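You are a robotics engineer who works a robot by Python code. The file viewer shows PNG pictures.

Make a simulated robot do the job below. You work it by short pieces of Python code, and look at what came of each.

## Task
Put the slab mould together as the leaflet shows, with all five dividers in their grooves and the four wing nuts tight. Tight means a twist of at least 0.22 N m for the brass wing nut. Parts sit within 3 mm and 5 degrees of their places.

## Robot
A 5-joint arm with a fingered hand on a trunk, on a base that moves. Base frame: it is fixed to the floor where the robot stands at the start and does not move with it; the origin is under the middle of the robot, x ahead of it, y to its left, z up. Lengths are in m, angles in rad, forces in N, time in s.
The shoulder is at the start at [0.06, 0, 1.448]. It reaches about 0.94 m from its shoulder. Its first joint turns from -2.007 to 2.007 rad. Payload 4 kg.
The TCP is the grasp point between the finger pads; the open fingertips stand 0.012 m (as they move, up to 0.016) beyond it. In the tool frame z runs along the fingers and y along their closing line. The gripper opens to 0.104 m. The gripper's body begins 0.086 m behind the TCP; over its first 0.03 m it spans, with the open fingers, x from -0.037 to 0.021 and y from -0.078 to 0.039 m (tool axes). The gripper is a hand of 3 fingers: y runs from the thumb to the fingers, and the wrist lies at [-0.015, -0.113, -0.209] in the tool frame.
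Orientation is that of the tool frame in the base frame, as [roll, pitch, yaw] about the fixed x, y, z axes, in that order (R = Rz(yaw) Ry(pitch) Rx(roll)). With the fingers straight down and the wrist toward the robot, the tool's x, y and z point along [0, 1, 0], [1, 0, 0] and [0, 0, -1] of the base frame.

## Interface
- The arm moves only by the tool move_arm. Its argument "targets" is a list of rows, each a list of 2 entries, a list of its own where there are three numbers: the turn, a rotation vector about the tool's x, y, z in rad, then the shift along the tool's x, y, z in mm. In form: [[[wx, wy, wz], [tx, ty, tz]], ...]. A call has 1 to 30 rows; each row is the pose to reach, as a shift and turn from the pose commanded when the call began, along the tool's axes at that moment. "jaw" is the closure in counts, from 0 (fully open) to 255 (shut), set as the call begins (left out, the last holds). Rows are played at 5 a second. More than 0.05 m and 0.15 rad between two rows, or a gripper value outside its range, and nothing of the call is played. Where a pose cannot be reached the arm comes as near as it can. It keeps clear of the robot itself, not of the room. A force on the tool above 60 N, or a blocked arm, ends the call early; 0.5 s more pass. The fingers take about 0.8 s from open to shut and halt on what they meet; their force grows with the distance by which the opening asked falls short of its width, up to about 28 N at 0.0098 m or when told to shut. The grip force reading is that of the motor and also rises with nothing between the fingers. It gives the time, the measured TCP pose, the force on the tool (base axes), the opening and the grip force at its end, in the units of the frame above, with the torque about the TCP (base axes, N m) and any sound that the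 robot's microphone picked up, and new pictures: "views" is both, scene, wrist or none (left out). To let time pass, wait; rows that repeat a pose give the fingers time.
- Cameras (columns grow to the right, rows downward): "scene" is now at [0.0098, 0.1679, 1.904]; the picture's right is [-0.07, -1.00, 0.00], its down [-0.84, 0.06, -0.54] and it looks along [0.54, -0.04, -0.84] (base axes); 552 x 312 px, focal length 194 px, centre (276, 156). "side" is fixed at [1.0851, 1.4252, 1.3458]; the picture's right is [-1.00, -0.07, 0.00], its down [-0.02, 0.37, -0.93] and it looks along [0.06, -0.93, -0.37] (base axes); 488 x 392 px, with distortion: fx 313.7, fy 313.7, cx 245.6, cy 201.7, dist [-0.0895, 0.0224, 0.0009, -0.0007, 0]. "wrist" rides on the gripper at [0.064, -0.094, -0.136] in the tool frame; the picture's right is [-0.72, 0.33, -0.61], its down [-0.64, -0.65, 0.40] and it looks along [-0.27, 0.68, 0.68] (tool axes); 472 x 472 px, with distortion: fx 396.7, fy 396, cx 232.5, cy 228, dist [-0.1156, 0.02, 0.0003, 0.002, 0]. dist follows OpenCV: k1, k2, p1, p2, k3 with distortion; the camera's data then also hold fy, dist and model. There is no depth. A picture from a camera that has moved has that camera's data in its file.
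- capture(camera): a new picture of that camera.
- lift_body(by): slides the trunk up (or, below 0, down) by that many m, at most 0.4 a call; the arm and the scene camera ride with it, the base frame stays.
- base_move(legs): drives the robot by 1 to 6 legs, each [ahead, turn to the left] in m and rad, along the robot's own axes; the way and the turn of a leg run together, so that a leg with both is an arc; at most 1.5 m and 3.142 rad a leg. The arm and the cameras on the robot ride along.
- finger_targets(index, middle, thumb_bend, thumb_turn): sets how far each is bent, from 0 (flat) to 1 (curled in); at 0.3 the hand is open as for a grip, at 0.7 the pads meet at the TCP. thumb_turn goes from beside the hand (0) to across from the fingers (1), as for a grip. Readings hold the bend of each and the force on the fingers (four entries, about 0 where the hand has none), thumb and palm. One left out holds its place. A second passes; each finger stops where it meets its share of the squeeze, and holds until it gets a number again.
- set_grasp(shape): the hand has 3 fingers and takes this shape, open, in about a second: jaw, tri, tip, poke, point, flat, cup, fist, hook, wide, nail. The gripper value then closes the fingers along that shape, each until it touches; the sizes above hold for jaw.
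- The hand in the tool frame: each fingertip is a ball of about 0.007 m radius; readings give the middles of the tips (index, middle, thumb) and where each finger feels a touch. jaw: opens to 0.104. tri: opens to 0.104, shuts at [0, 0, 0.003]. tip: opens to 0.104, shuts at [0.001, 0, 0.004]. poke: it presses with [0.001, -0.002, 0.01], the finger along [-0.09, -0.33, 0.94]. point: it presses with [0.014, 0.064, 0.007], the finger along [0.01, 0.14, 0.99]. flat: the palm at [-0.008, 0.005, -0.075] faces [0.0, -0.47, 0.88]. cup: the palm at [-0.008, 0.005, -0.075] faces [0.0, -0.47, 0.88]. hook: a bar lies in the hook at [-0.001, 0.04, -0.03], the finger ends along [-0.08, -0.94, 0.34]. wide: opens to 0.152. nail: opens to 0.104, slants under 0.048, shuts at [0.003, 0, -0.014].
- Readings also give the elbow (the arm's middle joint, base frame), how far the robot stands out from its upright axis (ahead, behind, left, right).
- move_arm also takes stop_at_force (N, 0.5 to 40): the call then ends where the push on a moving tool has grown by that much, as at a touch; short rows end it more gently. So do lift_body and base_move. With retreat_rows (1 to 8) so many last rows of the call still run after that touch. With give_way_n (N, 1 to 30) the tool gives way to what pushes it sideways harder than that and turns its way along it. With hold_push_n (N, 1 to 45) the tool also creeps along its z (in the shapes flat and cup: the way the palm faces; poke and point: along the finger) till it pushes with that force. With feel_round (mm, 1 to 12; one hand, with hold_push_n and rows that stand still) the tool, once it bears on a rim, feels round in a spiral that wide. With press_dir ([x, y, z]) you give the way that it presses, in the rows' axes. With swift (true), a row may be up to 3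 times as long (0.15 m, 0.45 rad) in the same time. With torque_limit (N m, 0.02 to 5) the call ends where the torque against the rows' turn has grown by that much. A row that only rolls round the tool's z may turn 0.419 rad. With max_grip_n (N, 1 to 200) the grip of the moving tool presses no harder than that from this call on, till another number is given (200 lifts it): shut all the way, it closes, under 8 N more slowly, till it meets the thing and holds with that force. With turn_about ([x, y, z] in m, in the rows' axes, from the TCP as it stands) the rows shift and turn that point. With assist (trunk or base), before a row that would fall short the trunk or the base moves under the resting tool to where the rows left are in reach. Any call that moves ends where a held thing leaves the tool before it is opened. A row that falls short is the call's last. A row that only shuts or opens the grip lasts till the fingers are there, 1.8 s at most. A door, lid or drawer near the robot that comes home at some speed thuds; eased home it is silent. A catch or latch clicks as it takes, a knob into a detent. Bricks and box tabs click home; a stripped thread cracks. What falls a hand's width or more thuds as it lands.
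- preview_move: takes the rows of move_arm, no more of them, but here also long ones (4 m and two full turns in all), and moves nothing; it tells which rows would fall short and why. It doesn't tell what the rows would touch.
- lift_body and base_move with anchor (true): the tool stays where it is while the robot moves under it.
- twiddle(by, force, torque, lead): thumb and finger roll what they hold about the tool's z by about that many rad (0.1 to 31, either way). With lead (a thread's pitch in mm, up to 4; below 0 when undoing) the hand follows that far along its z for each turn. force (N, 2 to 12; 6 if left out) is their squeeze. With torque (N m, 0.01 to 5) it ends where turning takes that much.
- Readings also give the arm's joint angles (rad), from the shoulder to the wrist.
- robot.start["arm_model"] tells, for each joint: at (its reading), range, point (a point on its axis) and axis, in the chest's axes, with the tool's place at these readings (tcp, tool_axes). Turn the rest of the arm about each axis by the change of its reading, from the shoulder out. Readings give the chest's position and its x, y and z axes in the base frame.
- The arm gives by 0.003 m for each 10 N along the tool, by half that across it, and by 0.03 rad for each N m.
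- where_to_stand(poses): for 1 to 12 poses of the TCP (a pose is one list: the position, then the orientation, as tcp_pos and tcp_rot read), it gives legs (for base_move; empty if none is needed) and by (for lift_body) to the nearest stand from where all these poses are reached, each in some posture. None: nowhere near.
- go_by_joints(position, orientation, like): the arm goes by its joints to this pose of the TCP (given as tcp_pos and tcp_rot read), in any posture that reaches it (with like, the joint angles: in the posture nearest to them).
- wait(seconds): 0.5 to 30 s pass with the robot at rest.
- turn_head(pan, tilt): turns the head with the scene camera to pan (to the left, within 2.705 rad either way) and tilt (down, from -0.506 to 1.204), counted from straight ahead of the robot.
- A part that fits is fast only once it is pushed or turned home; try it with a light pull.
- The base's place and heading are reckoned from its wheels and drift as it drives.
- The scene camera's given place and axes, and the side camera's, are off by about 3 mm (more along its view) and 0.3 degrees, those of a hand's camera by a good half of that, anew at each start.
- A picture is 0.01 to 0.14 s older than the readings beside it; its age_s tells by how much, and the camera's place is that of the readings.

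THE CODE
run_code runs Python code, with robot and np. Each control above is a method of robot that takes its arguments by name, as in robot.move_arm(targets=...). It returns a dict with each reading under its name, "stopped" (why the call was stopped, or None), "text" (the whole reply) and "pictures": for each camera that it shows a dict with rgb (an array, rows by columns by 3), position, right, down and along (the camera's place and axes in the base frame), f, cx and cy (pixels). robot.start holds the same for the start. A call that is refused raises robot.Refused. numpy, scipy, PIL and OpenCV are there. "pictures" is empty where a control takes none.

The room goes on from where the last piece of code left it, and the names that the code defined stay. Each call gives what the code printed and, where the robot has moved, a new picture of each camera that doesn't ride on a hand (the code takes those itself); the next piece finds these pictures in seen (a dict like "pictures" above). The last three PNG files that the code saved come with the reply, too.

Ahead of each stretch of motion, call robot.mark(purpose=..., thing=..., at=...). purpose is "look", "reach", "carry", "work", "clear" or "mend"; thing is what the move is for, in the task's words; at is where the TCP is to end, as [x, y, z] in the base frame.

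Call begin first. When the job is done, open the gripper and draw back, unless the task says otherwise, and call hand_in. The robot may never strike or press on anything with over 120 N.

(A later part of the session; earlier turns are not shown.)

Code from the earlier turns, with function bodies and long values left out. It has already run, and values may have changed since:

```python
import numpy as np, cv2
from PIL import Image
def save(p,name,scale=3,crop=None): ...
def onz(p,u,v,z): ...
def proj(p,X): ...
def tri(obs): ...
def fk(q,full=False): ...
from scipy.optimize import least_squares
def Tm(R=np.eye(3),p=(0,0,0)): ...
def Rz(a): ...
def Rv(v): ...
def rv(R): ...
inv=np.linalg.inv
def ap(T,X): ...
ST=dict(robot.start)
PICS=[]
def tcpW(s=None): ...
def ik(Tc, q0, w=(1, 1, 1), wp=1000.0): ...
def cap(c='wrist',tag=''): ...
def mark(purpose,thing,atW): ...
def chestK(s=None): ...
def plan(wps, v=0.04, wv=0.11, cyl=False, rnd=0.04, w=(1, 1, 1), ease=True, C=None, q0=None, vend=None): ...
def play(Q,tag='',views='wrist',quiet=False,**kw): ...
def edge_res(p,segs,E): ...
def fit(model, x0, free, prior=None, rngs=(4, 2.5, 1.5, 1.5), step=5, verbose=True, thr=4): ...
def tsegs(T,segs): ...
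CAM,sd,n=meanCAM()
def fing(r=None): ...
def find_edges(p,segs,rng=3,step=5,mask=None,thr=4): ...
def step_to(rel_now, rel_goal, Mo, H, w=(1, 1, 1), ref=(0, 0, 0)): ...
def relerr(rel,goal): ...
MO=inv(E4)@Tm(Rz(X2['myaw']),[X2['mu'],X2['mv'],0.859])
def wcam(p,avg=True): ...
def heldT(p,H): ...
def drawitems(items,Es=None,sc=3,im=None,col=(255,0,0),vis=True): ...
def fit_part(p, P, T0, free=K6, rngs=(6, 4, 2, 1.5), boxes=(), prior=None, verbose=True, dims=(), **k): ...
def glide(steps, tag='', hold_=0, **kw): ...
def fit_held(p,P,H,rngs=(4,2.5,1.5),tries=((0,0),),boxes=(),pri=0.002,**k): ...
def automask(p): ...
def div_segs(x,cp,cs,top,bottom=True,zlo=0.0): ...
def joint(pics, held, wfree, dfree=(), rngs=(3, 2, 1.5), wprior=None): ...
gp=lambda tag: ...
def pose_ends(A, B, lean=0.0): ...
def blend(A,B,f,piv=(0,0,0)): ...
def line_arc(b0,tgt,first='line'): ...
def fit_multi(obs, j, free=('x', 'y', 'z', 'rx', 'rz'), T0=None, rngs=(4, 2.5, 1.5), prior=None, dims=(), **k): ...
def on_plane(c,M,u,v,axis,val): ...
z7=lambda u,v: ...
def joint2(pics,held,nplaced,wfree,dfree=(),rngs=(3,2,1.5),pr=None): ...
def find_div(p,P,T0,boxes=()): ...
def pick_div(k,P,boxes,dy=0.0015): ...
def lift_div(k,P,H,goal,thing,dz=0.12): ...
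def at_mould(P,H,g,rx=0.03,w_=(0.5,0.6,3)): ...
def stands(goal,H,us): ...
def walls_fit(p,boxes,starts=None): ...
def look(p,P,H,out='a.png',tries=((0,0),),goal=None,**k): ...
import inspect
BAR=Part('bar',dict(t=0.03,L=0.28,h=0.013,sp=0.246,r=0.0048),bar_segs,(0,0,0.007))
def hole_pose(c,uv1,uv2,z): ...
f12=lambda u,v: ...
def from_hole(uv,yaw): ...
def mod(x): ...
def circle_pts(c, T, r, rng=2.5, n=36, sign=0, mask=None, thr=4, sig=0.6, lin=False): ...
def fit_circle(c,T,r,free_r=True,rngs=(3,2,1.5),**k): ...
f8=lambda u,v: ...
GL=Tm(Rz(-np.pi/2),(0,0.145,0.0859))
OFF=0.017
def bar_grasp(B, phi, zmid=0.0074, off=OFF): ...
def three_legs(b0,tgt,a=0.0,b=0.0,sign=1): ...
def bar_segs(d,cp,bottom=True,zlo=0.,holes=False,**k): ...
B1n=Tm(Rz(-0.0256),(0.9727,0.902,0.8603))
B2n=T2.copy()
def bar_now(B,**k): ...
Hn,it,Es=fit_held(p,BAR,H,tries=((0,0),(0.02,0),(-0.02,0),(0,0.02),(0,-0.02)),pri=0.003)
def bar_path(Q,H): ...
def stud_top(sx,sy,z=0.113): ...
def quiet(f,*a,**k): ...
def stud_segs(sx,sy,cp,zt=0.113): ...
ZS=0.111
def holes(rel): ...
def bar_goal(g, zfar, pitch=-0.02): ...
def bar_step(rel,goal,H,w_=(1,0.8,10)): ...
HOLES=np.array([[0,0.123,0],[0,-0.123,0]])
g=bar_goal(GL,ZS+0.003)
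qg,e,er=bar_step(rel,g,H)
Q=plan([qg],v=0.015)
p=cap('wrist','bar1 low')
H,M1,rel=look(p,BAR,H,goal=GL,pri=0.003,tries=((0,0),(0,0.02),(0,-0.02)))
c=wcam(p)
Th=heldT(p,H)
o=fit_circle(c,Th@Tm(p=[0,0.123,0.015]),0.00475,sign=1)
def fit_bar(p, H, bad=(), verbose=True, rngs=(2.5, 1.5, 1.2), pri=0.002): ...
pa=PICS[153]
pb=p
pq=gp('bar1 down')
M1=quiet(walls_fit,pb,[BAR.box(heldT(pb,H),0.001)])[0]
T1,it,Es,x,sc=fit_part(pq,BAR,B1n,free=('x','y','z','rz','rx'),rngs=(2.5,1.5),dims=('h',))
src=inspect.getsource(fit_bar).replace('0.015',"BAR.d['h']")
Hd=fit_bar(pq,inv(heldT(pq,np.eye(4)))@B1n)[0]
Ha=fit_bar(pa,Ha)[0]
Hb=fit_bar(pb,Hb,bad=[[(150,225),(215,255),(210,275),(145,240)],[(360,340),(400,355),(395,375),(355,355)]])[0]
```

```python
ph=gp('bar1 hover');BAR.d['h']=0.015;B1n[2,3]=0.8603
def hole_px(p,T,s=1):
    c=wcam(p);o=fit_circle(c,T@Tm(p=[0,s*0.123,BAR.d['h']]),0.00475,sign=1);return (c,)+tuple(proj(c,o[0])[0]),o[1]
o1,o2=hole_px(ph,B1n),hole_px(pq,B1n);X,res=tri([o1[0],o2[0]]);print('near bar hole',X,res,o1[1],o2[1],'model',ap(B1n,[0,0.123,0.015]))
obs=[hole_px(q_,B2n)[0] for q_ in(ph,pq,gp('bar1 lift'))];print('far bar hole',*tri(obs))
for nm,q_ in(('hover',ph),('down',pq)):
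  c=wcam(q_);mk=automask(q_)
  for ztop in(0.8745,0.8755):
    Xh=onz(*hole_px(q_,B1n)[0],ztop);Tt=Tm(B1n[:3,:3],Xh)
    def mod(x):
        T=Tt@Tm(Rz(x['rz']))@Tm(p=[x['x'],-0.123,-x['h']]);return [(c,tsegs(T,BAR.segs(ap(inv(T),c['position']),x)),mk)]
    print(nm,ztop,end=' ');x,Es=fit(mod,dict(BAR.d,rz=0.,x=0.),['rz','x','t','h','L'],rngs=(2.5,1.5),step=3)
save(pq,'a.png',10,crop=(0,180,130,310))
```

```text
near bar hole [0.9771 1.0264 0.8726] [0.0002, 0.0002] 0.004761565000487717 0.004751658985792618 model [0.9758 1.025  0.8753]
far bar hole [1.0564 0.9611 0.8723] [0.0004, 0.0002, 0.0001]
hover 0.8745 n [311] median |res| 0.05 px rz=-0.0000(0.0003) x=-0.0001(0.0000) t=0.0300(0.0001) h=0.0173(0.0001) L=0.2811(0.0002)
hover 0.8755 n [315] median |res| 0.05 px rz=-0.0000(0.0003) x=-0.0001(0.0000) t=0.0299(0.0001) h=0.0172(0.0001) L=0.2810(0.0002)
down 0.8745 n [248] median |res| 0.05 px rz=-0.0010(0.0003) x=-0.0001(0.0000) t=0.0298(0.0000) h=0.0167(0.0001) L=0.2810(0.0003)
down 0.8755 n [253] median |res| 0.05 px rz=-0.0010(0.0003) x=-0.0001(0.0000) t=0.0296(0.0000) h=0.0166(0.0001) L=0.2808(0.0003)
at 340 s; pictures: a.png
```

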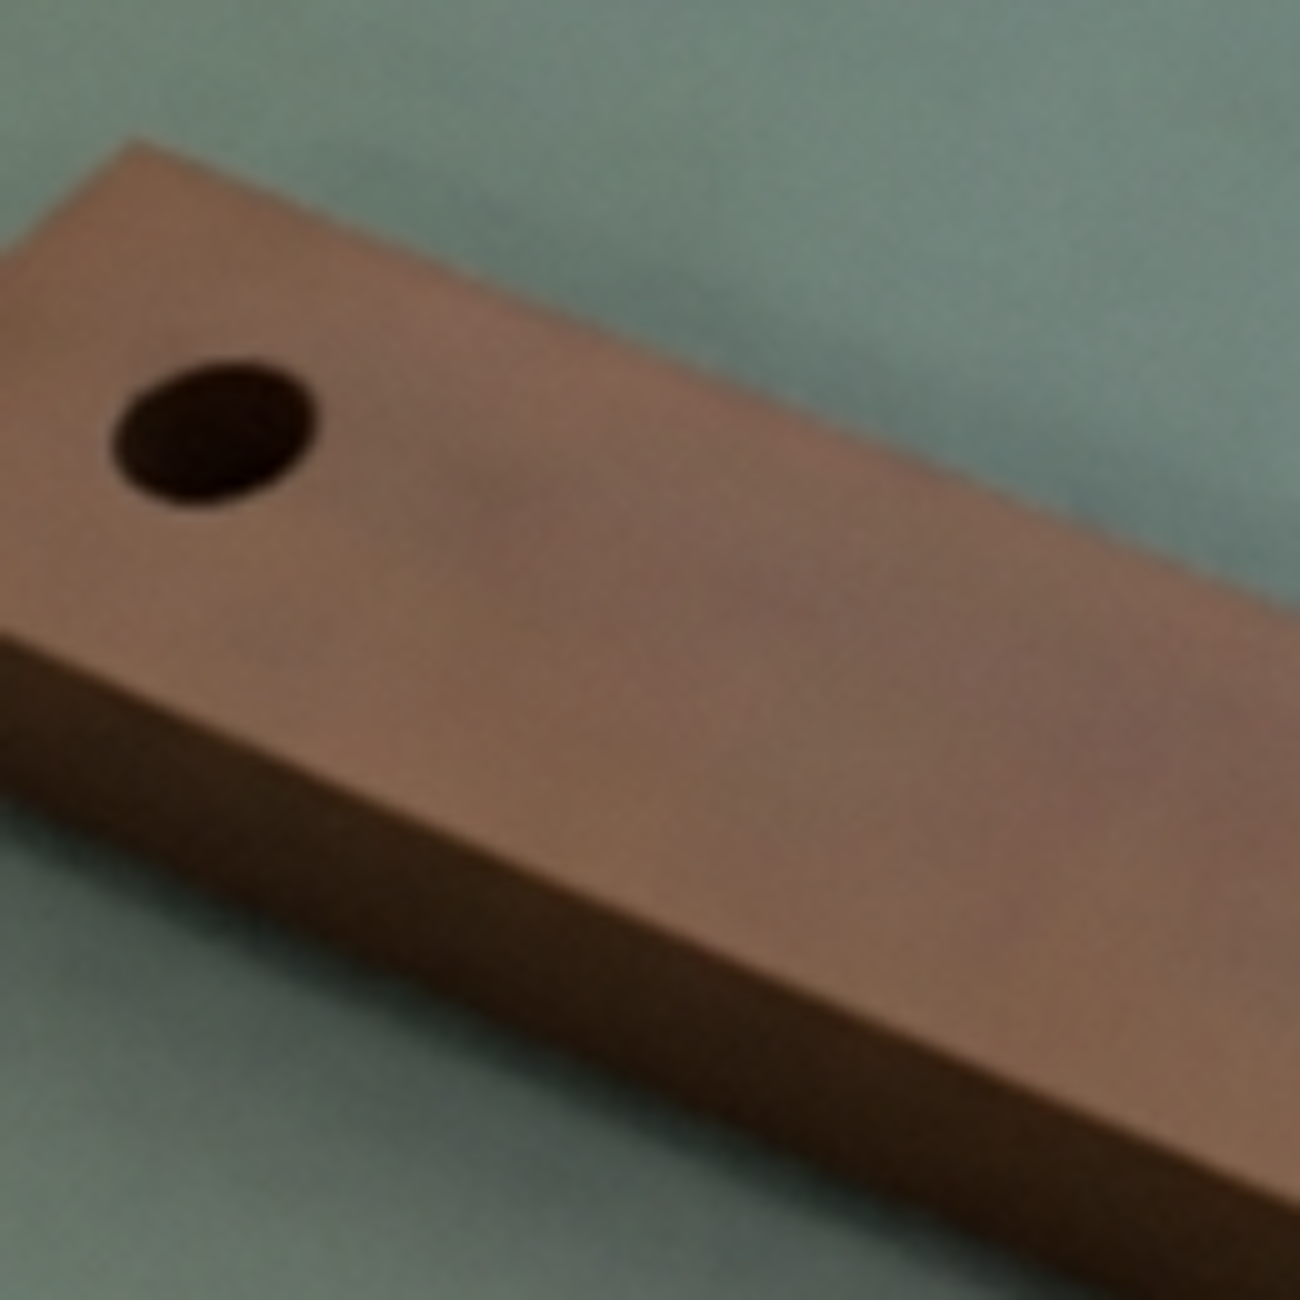

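```python
BAR.d['h']=0.015
BAD=[[(150,225),(215,255),(210,275),(145,240)],[(360,340),(400,355),(395,375),(355,355)]]
Hb=fit_bar(pb,H,bad=BAD)[0]
tch=np.array([ [t for t in q_['st']['touch']] for q_ in (pa,pb,gp('bar1 driven'),gp('bar1 wait'))]).mean(0);print('touches in bar',ap(inv(Hb),tch))
def deeper(H,k):
    # the bar moved away from the camera by the share k
    return Tm(p=(ap(H,[0,0.08,0.01])-CAM[:3,3])*k)@H
Hm=deeper(Hb,0.005);print('touches in bar',ap(inv(Hm),tch))
rel=inv(M1)@heldT(pb,Hm);holes(rel)
q1,e,er=bar_step(rel,bar_goal(GL,ZS+0.002,-0.03),Hm);q2,e,er=bar_step(rel,bar_goal(GL,ZS-0.005,-0.03),Hm);print(er)
q0=np.array(ST['joint angles'])
Q=[q0]+[q0+(q1-q0)*f for f in(0.5,1,1)]+[q1+(q2-q1)*f for f in np.linspace(0,1,5)[1:]]+[q2]
r=play(Q,'bar1 enter',stop_at_force=2.5);fing();p=cap('wrist','bar1 enter')
H2,it,Es=fit_bar(p,Hb,bad=BAD,rngs=(5,2.5,1.5,1.2));M2,it2,Es2=walls_fit(p,[BAR.box(heldT(p,H2),0.001)]);holes(inv(M2)@heldT(p,H2))
Image.fromarray(drawitems(it,Es,im=drawitems(it2,Es2),col=(0,255,0))).save('a.png')
```

```text
bar: n 287 36 med 0.056 turn [-0.0023 -0.0007 -0.0021] holes in tool [ 0.0869  0.0118  0.0656 -0.1283 -0.0176 -0.0499]
touches in bar [[ 0.0163  0.0241  0.0144]
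 [ 0.0175  0.0091  0.0125]
 [-0.0126  0.016   0.0112]]
touches in bar [[ 0.0156  0.0236  0.015 ]
 [ 0.0169  0.0087  0.0132]
 [-0.0133  0.0156  0.0119]]
hole bottoms from stud tops, mm: [[0.7, -2.8, 2.9], [0.8, -0.9, 9.6]]
[-0.0122 -0.0101 -0.0002]
t 342.0 stop None | tcpW [1.0659 0.2779 0.9876] y [ 0.1086 -0.9626  0.2482] z [ 0.4305 -0.1795 -0.8845] | F [-0.6911  1.6039 -1.2   ] M [-0.0116  0.0081  0.    ] open 0.0204 grip 8.2 | q [-0.661  1.211  1.042 -0.093  0.496] base [ 0.6477  1.0286 -1.7163] chest z 1.2483
   >> ['touch: [[0.0042, 0.0204, 0.0108], [-0.0109, 0.0184, 0.003], [0.001, -0.0103, 0.0035]]', "joints allow a turn about the tool's z of: [0.0, 0.0]"]
bend [0.61, 0.58, 0.62, 1.0] ff [0.9, 8.0, 0.0, 0.0, 8.5, 0.0] tips [[0.0051, 0.0197, 0.003], [-0.012, 0.0219, 0.0047], [0.0018, -0.0155, 0.0019]] touch [[0.0042, 0.0204, 0.0108], [-0.0109, 0.0184, 0.003], [0.001, -0.0103, 0.0035]]
bar: n 274 36 med 0.057 turn [-0.0008 -0.0007  0.0002] holes in tool [ 0.0869  0.0118  0.0658 -0.1282 -0.0175 -0.0498]
mould: n [169, 128, 7, 33, 18] score 268 med 0.16 moved [-0.0002 -0.0008  0.0011] [-0.0014 -0.0027  0.0004]
hole bottoms from stud tops, mm: [[-0.4, 0.6, -4.8], [-0.2, 1.0, 5.8]]
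at 342 s; pictures: scene, side, a.png
```

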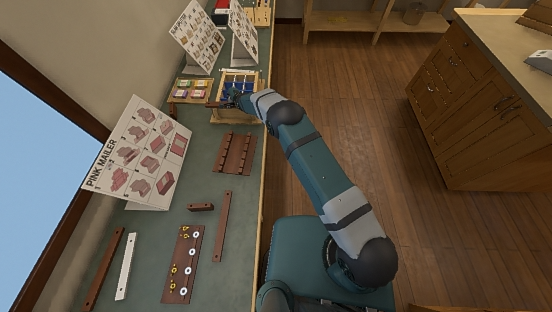

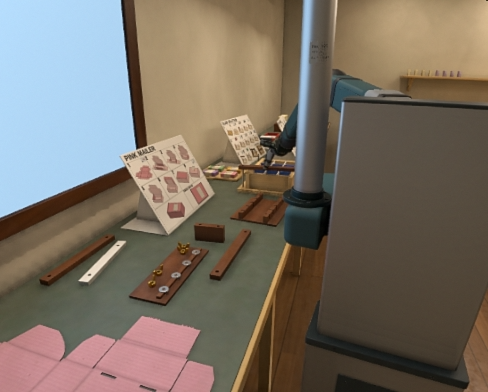

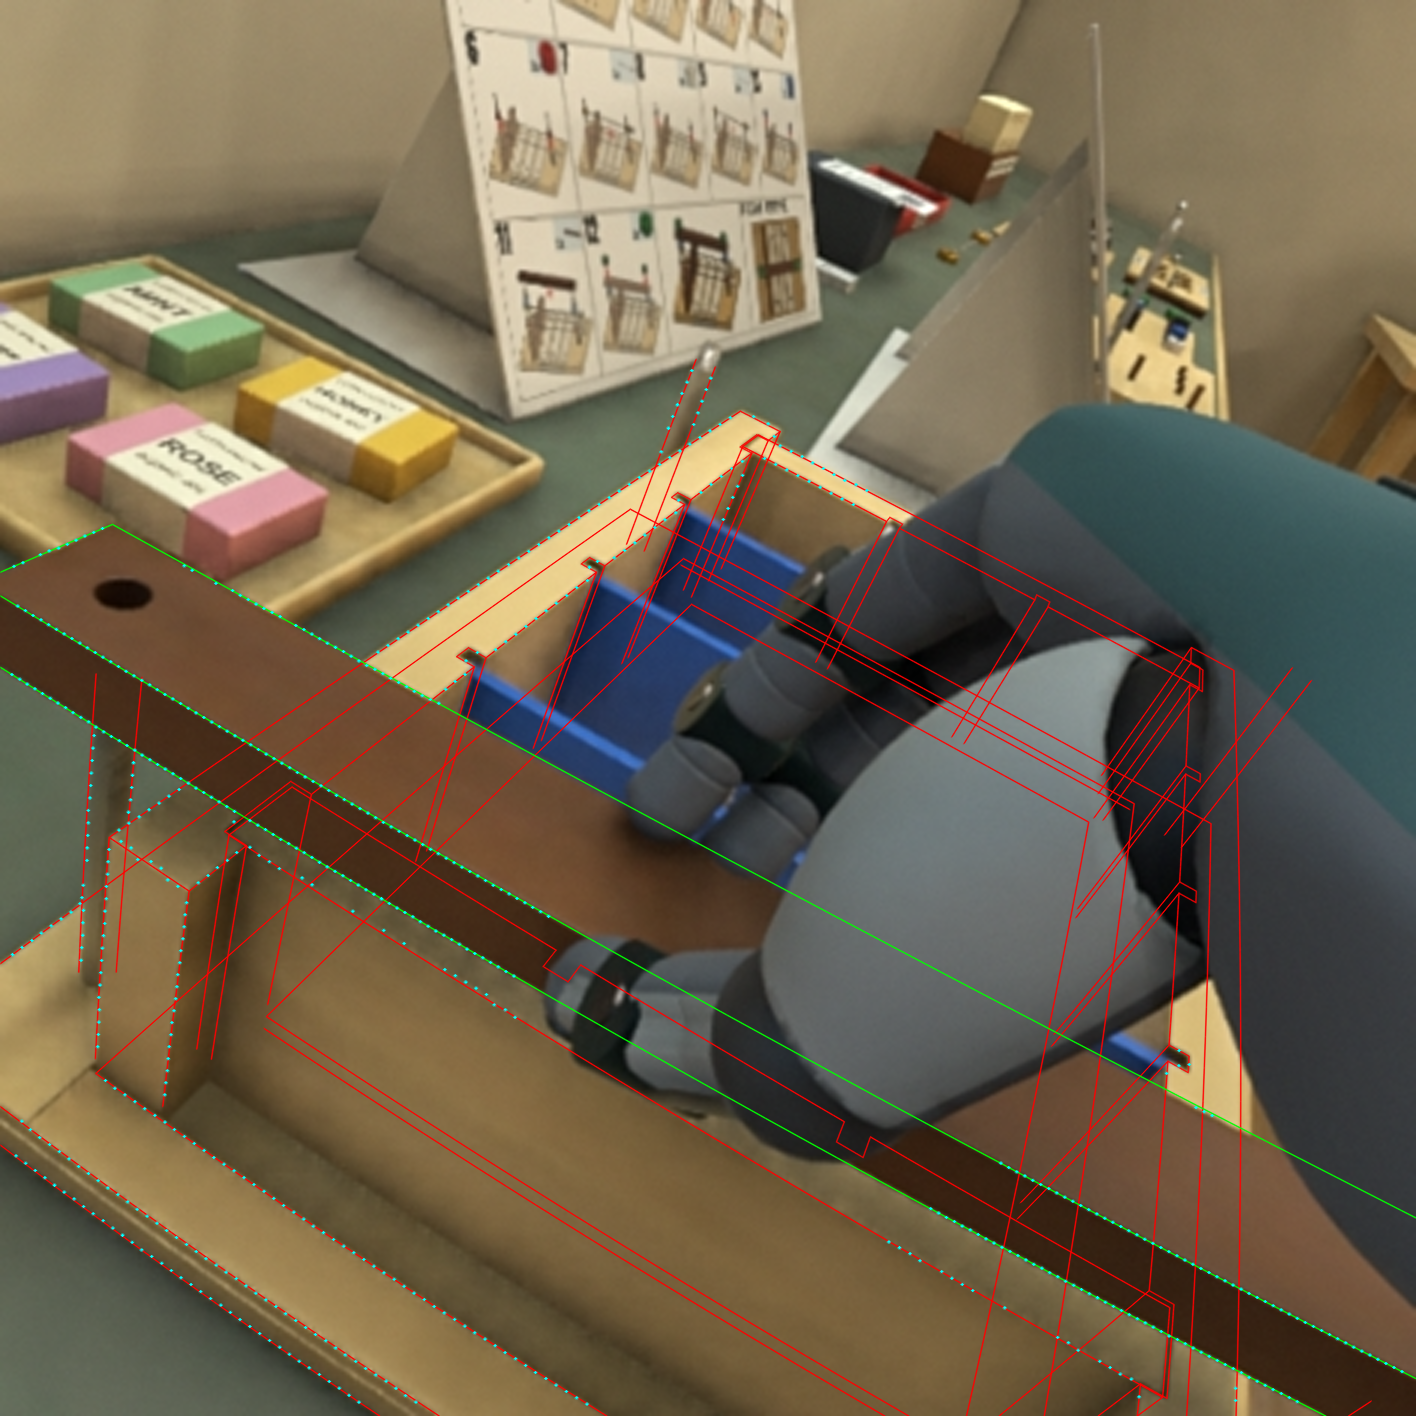

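```python
Hprev=H2
r=glide([([0,-0.0003,-0.012],6)],'bar1 near in',hold_=1,stop_at_force=2.5);fing();p=cap('wrist','bar1 near in')
H2,it,Es=fit_bar(p,Hprev,bad=BAD,rngs=(5,2.5,1.5,1.2));M2,it2,Es2=walls_fit(p,[BAR.box(heldT(p,H2),0.001)]);rel=inv(M2)@heldT(p,H2);holes(rel);print(relerr(rel,GL))
Image.fromarray(drawitems(it,Es,im=drawitems(it2,Es2),col=(0,255,0))).save('a.png')
```

```text
t 343.6 stop None | tcpW [1.0665 0.278  0.9752] y [ 0.1086 -0.9626  0.2482] z [ 0.4305 -0.1795 -0.8845] | F [ 0.4113 -0.0285 -1.1   ] M [ 0.0249 -0.026  -0.01  ] open 0.0204 grip 8.8 | q [-0.661  1.241  1.021 -0.101  0.496] base [ 0.6477  1.0286 -1.7163] chest z 1.2483
   >> ['touch: [[0.0041, 0.0201, 0.0098], [-0.0114, 0.0173, 0.0039], [0.0009, -0.0098, 0.0034]]', "joints allow a turn about the tool's z of: [0.0, 0.0]"]
bend [0.61, 0.58, 0.62, 1.0] ff [0.6, 7.8, 0.0, 0.0, 8.6, 0.0] tips [[0.0051, 0.0197, 0.003], [-0.012, 0.0219, 0.0047], [0.0018, -0.0155, 0.0019]] touch [[0.0041, 0.0201, 0.0098], [-0.0114, 0.0173, 0.0039], [0.0009, -0.0098, 0.0034]]
bar: n 269 12 med 0.060 turn [-0.0109  0.0077 -0.004 ] holes in tool [ 0.0859  0.0118  0.0668 -0.1278 -0.0178 -0.0514]
mould: n [176, 133, 7, 1, 20] score 283 med 0.12 moved [-0.0009 -0.001   0.0018] [-0.0022 -0.0038 -0.0001]
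hole bottoms from stud tops, mm: [[-0.6, 0.1, -18.8], [-0.2, 1.3, -5.1]]
(array([-0.0007, -0.0004,  0.0131]), array([-0.0556,  0.0023, -0.0052]))
at 344 s; pictures: scene, side, a.png
```

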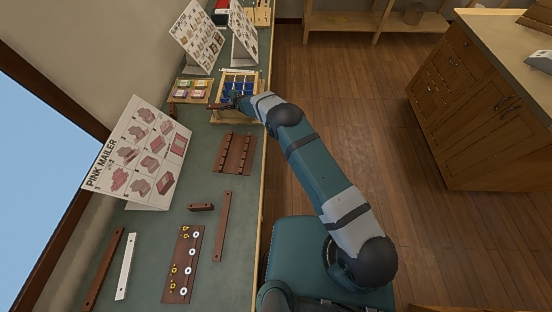

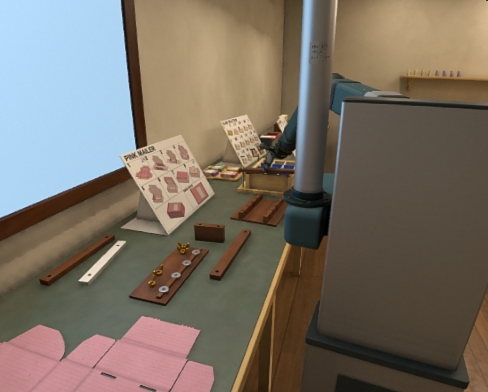

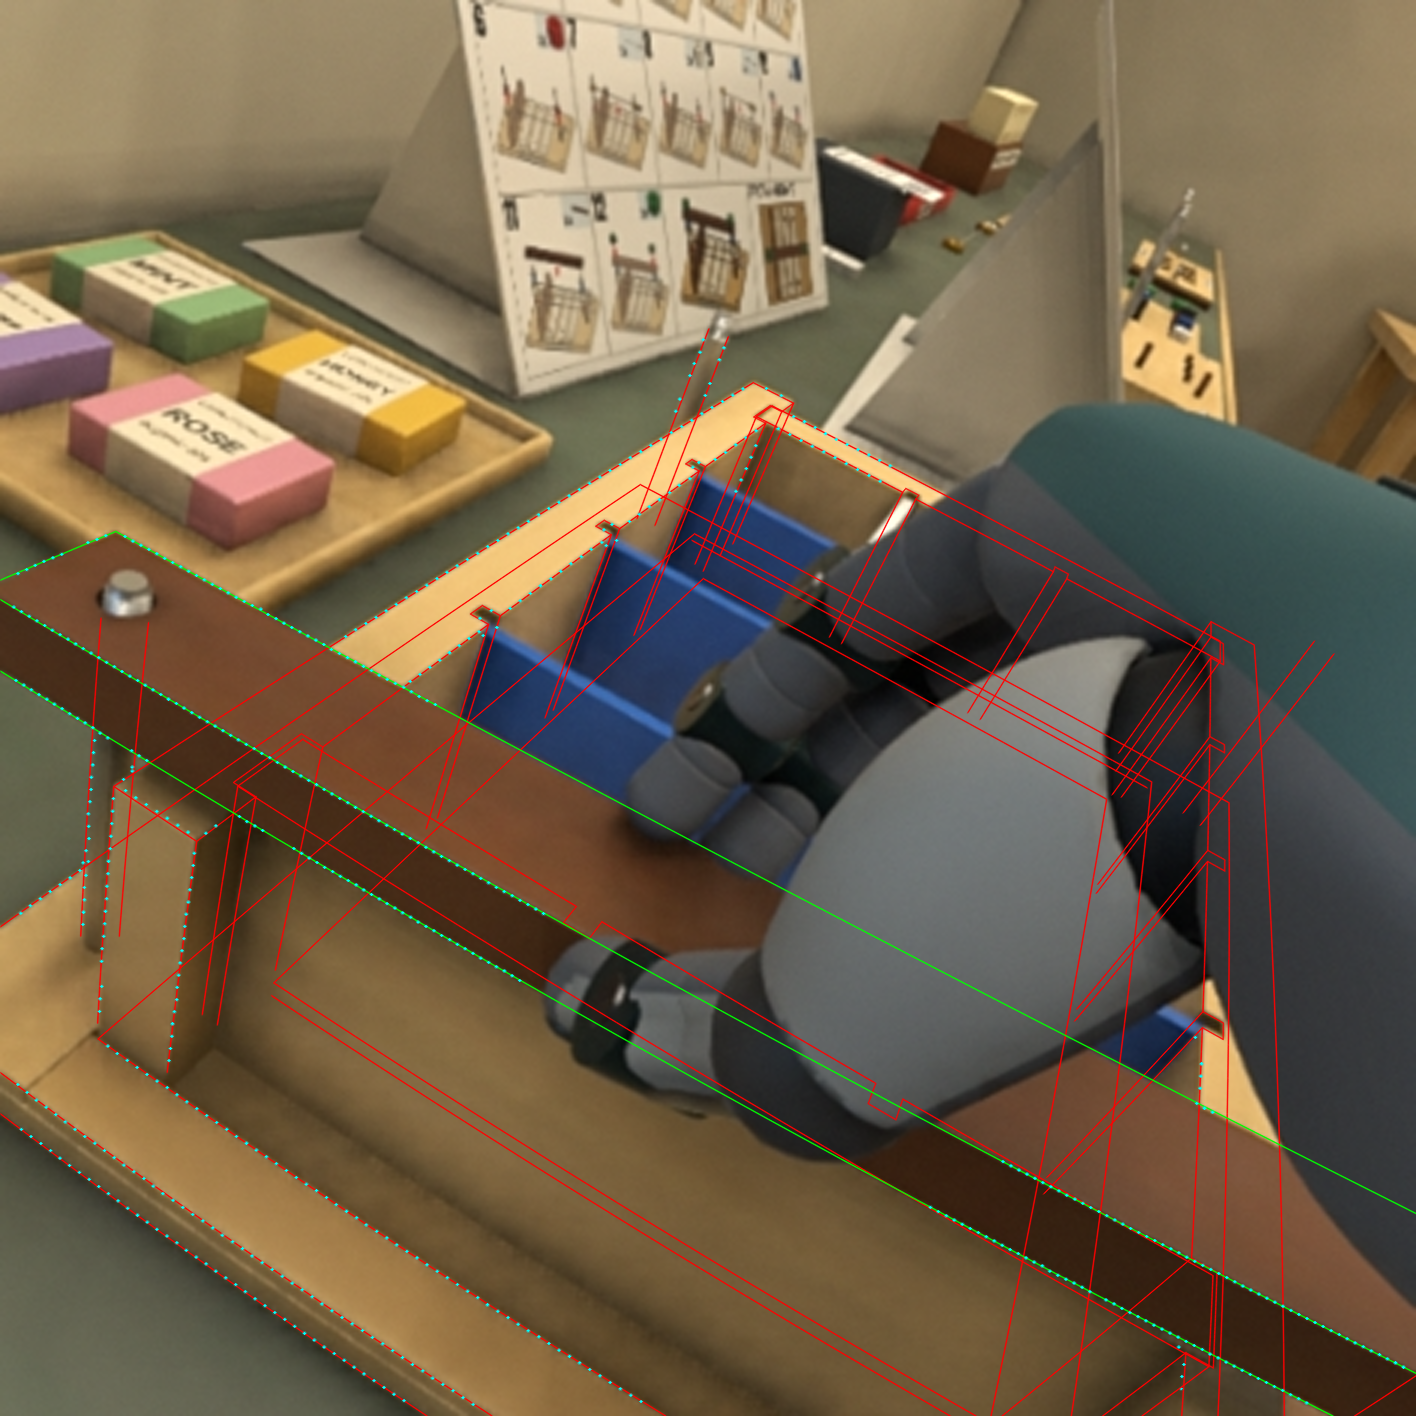

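```python
H=H2;g=GL@Tm(p=[-0.0003,-0.0004,-0.0005]);qg,e,er=step_to(rel,g,MO,H,(1.3,1,1),ref=(0,0.013,0.012));print(er)
q0=np.array(ST['joint angles']);Q=[q0+(qg-q0)*f for f in np.linspace(0,1,8)]+[qg]
r=play(Q,'bar1 seat',stop_at_force=3);fing();p=cap('wrist','bar1 seat')
H2,it,Es=fit_bar(p,H,bad=BAD+[[(25,185),(60,185),(60,210),(25,210)]],rngs=(8,5,2.5,1.5,1.2));M2,it2,Es2=walls_fit(p,[BAR.box(heldT(p,H2),0.001)]);rel=inv(M2)@heldT(p,H2);holes(rel);print(relerr(rel,GL))
Image.fromarray(drawitems(it,Es,im=drawitems(it2,Es2),col=(0,255,0))).save('a.png')
```

```text
[-0.0097 -0.0099 -0.0288]
t 345.0 stop stopped in row 5: the force on the tool changed by as much as was asked; the commanded pose now lies on the row's line, as far along as the tool got | tcpW [1.0662 0.2773 0.9712] y [ 0.0949 -0.9614  0.2582] z [ 0.4421 -0.1917 -0.8762] | F [-1.2929  0.9892  1.1   ] M [0.0098 0.0017 0.04  ] open 0.0202 grip 8.6 | q [-0.661  1.248  1.03  -0.131  0.51 ] base [ 0.6477  1.0285 -1.7163] chest z 1.2482
   >> ['touch: [[0.0037, 0.02, 0.0105], [-0.0113, 0.0189, 0.0044], [0.001, -0.0099, 0.0034]]', "joints allow a turn about the tool's z of: [0.0, 0.0]", "stopped in row 5: the force on the tool changed by as much as was asked; the commanded pose now lies on the row's line, as far along as the tool got"]
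bend [0.61, 0.58, 0.61, 1.0] ff [0.2, 8.6, 0.0, 0.0, 9.1, 0.0] tips [[0.0051, 0.0197, 0.003], [-0.012, 0.0219, 0.0047], [0.0018, -0.0155, 0.0019]] touch [[0.0037, 0.02, 0.0105], [-0.0113, 0.0189, 0.0044], [0.001, -0.0099, 0.0034]]
bar: n 259 13 med 0.075 turn [-0.0408  0.015   0.0085] holes in tool [ 0.0835  0.0098  0.0696 -0.1261 -0.0152 -0.0567]
mould: n [176, 129, 7, 0, 19] score 290 med 0.11 moved [-0.0009 -0.0015  0.0012] [-0.0027 -0.0025 -0.001 ]
hole bottoms from stud tops, mm: [[-1.5, 0.2, -24.3], [-0.7, 1.4, -4.9]]
(array([-0.0008, -0.0011,  0.0105]), array([-0.0788,  0.0109, -0.0052]))
at 345 s; pictures: scene, side, a.png
```

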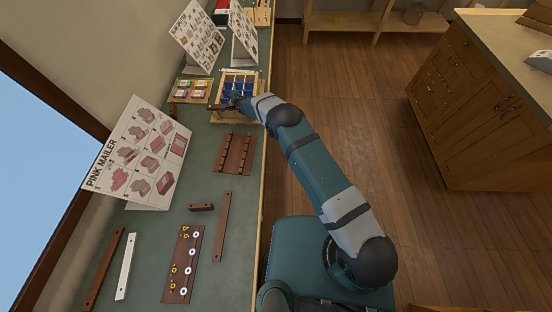

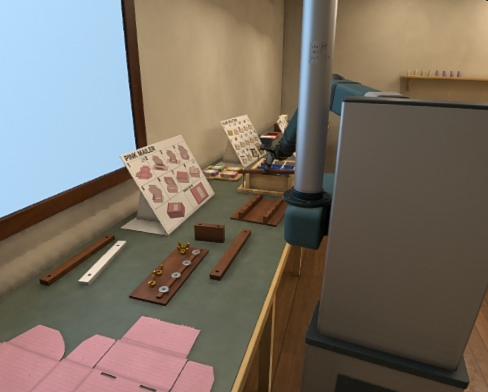

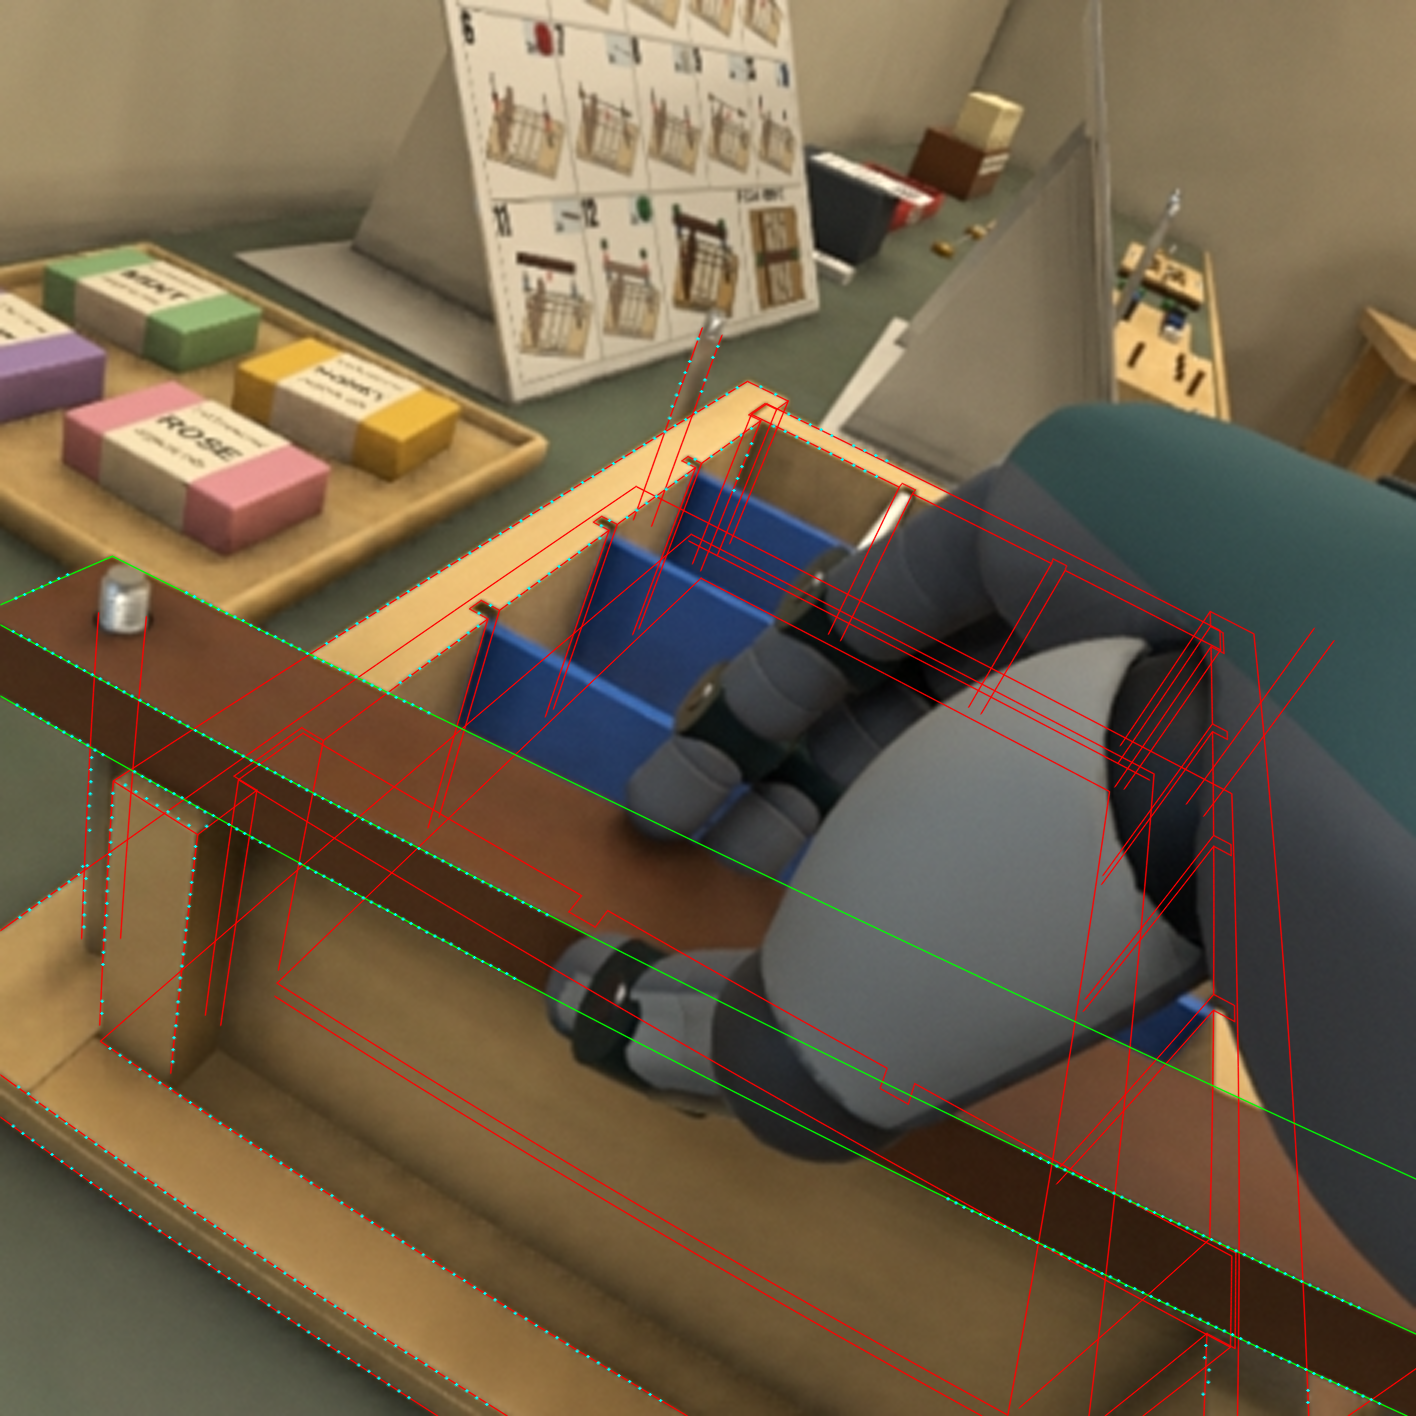

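```python
mark('mend','brown bar',tcpW()[:3,3]+[0,0,-0.009])
H=H2;q0=np.array(ST['joint angles']);C=chestK();T0=C@fk(q0);qn=np.array(gp('bar1 near in')['st']['joint angles']);Rn=(C@fk(qn))[:3,:3];pv=ap(H,[0,0.013,0.012])
def at(d,R):
    T=Tm(R,ap(T0,pv)+MO[:3,:3]@np.array(d)-R@pv);return ik(inv(C)@T,q0,(1,1,3))[0]
Rg=Rz(0.004)@Rn
qa=at([0.001,-0.0008,0.0004],Rg);qb=at([0.001,-0.0008,-0.0045],Rg)
Q=[q0,(q0+qa)/2,qa,qa]+[qa+(qb-qa)*f for f in(0.25,0.5,0.75,1,1)]
r=play(Q,'bar1 centre',stop_at_force=3);fing();p=cap('wrist','bar1 centre')
BAD2=BAD+[[(25,185),(60,185),(60,215),(25,215)]]
H2,it,Es=fit_held(p,BAR,H,tries=[(a,y) for a in(0,0.02,0.04) for y in(0,0.015,-0.015)],pri=0.002)
H2,it,Es=fit_bar(p,H2,bad=BAD2);M2,it2,Es2=walls_fit(p,[BAR.box(heldT(p,H2),0.001)]);rel=inv(M2)@heldT(p,H2);holes(rel);print(relerr(rel,GL))
Image.fromarray(drawitems(it,Es,im=drawitems(it2,Es2),col=(0,255,0))).save('a.png')
```

```text
t 346.9 stop stopped in row 7: the force on the tool changed by as much as was asked; the commanded pose now lies on the row's line, as far along as the tool got | tcpW [1.0663 0.2771 0.9712] y [ 0.1061 -0.9611  0.2549] z [ 0.4352 -0.1856 -0.881 ] | F [0.2889 0.6607 1.4   ] M [0. 0. 0.] open 0.0203 grip 8.9 | q [-0.661  1.25   1.021 -0.117  0.497] base [ 0.6477  1.0285 -1.7163] chest z 1.2482
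   >> ['touch: [[0.0039, 0.02, 0.0108], [-0.0112, 0.0185, 0.0043], [0.0014, -0.0106, 0.0032]]', "joints allow a turn about the tool's z of: [0.0, 0.0]", "stopped in row 7: the force on the tool changed by as much as was asked; the commanded pose now lies on the row's line, as far along as the tool got"]
bend [0.61, 0.58, 0.61, 1.0] ff [0.6, 8.3, 0.0, 0.0, 9.2, 0.0] tips [[0.0051, 0.0197, 0.003], [-0.012, 0.0219, 0.0047], [0.0018, -0.0155, 0.0019]] touch [[0.0039, 0.02, 0.0108], [-0.0112, 0.0185, 0.0043], [0.0014, -0.0106, 0.0032]]
held: score 220 of 227 turn in hand [ 0.0125 -0.0033 -0.0068] grip point [-0.0157  0.0002 -0.0036]
bar: n 269 18 med 0.062 turn [-0.002  -0.     -0.0018] holes in tool [ 0.0841  0.0107  0.0687 -0.1263 -0.0169 -0.0558]
mould: n [178, 135, 4, 0, 19] score 260 med 0.14 moved [-0.0007 -0.0014  0.0017] [-0.0018 -0.0049  0.0007]
hole bottoms from stud tops, mm: [[-1.4, 0.1, -24.5], [-0.6, 1.7, -4.7]]
(array([-0.0009, -0.001 ,  0.0105]), array([-0.0805,  0.0073, -0.0071]))
at 347 s; pictures: scene, side, a.png
```

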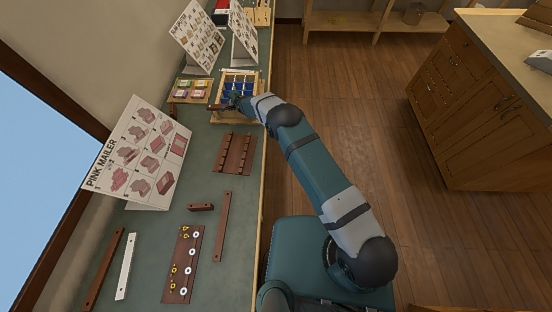

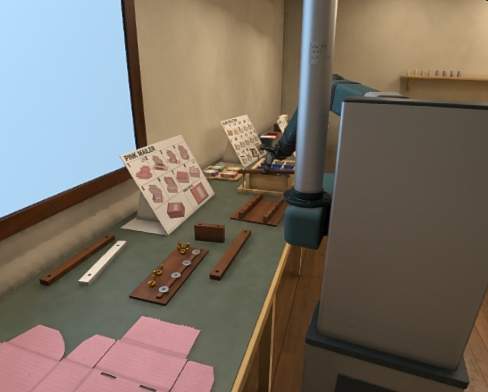

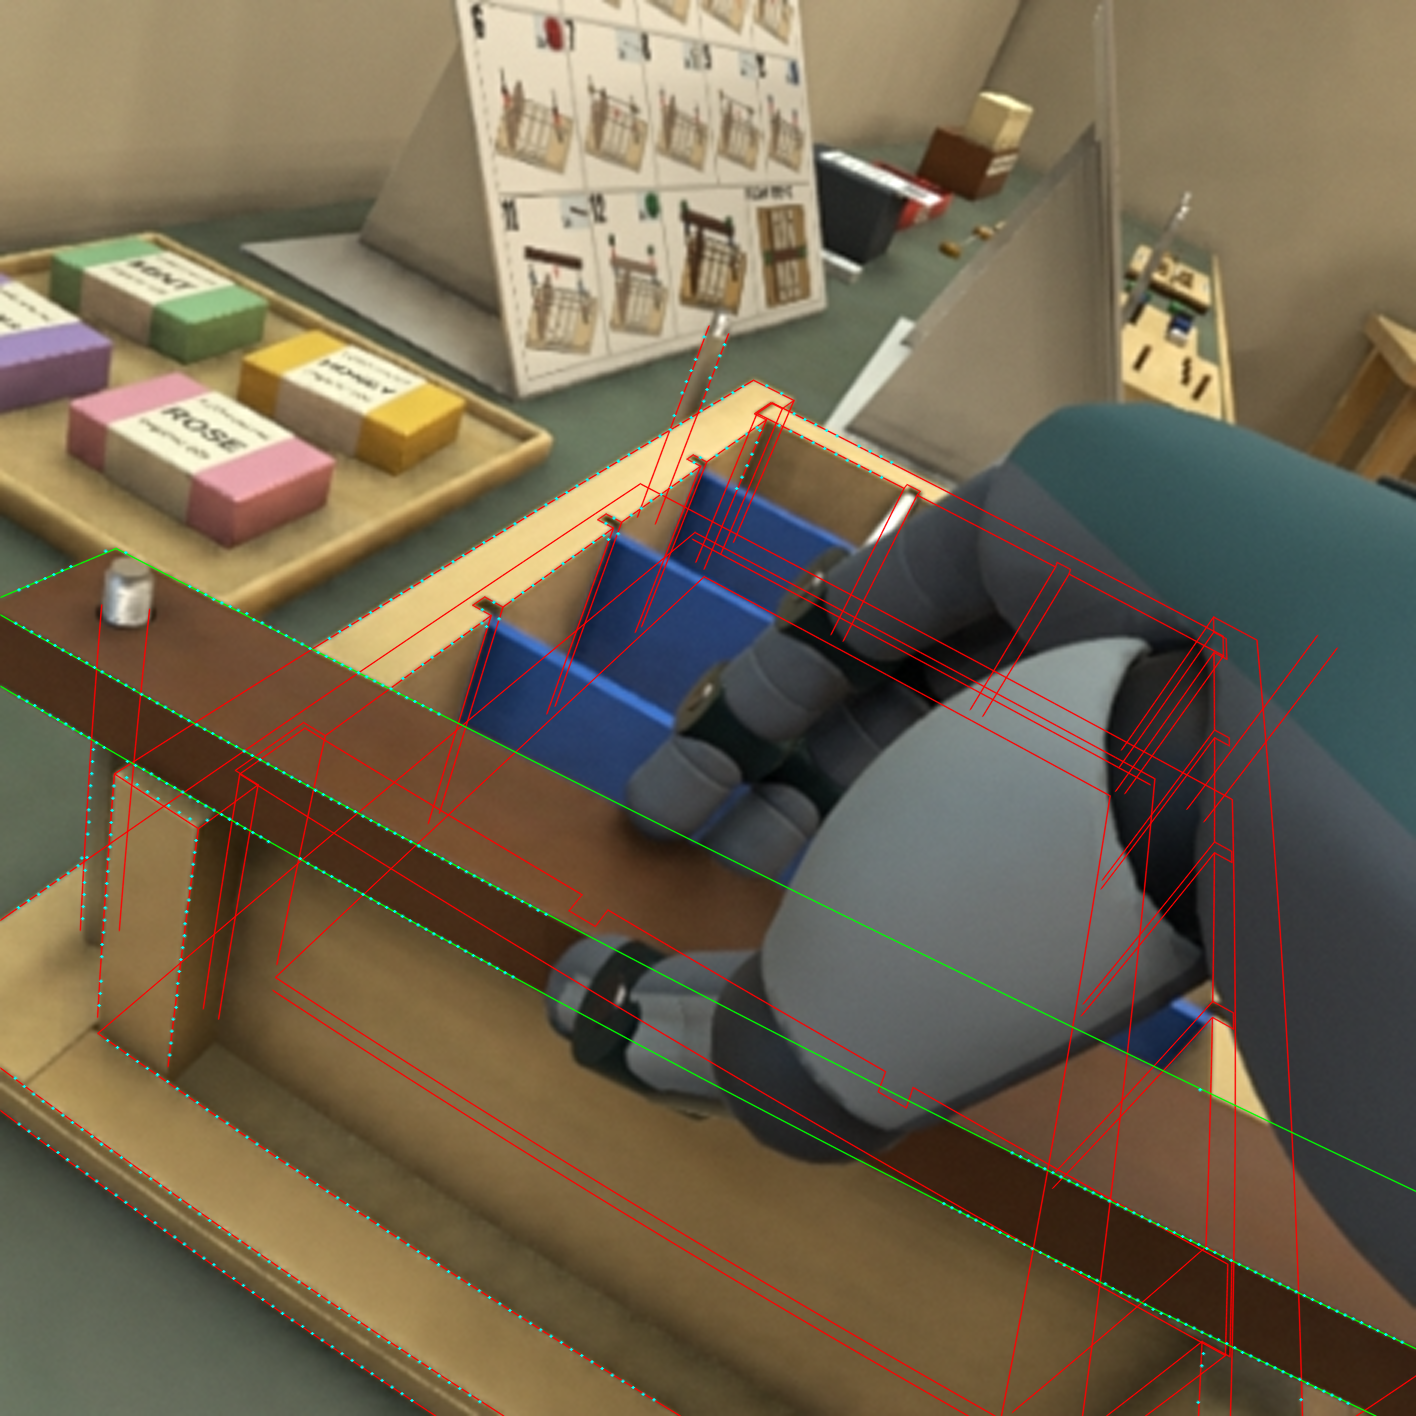

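```python
H=H2
r=glide([([0,-0.0022,-0.0003],4),([0,-0.0015,-0.003],3)],'bar1 slide',hold_=1,stop_at_force=4);fing();p=cap('wrist','bar1 slide')
H2,it,Es=fit_held(p,BAR,H,tries=[(a,y) for a in(0,0.02,0.04) for y in(0,0.015,-0.015)],pri=0.002)
H2,it,Es=fit_bar(p,H2,bad=BAD2);M2,it2,Es2=walls_fit(p,[BAR.box(heldT(p,H2),0.001)]);rel=inv(M2)@heldT(p,H2);holes(rel);print(relerr(rel,GL))
Image.fromarray(drawitems(it,Es,im=drawitems(it2,Es2),col=(0,255,0))).save('a.png')
```

```text
t 348.7 stop stopped in row 6: the force on the tool changed by as much as was asked; the commanded pose now lies on the row's line, as far along as the tool got | tcpW [1.0678 0.2787 0.9709] y [ 0.1056 -0.9611  0.2551] z [ 0.4333 -0.1864 -0.8818] | F [-0.5549  4.2687  0.4   ] M [ 0.0411 -0.0029 -0.04  ] open 0.0211 grip 8.7 | q [-0.661  1.253  1.011 -0.108  0.497] base [ 0.6477  1.0285 -1.7163] chest z 1.2483
   >> ['touch: [-, [-0.0104, 0.0174, 0.0044], [-0.0004, -0.0114, 0.0027]]', "joints allow a turn about the tool's z of: [0.0, 0.0]", "stopped in row 6: the force on the tool changed by as much as was asked; the commanded pose now lies on the row's line, as far along as the tool got"]
bend [0.61, 0.59, 0.61, 1.0] ff [0.1, 7.1, 0.1, 0.0, 10.9, 0.1] tips [[0.0051, 0.0197, 0.003], [-0.0124, 0.0208, 0.0049], [0.0022, -0.0166, 0.0018]] touch [None, [-0.0104, 0.0174, 0.0044], [-0.0004, -0.0114, 0.0027]]
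held: score 219 of 228 turn in hand [0.0042 0.0002 0.0035] grip point [-0.016  -0.0006 -0.0035]
bar: n 269 16 med 0.062 turn [-0.0034  0.0002 -0.0032] holes in tool [ 0.0841  0.0099  0.0688 -0.1264 -0.0177 -0.0555]
mould: n [175, 140, 3, 0, 20] score 273 med 0.14 moved [-0.0001  0.0007  0.0008] [-0.0023 -0.0036  0.0003]
hole bottoms from stud tops, mm: [[-1.1, -0.2, -24.7], [-0.3, 1.5, -5.1]]
(array([-0.0007, -0.0007,  0.0102]), array([-0.0799,  0.0088, -0.0071]))
at 349 s; pictures: scene, side, a.png
```

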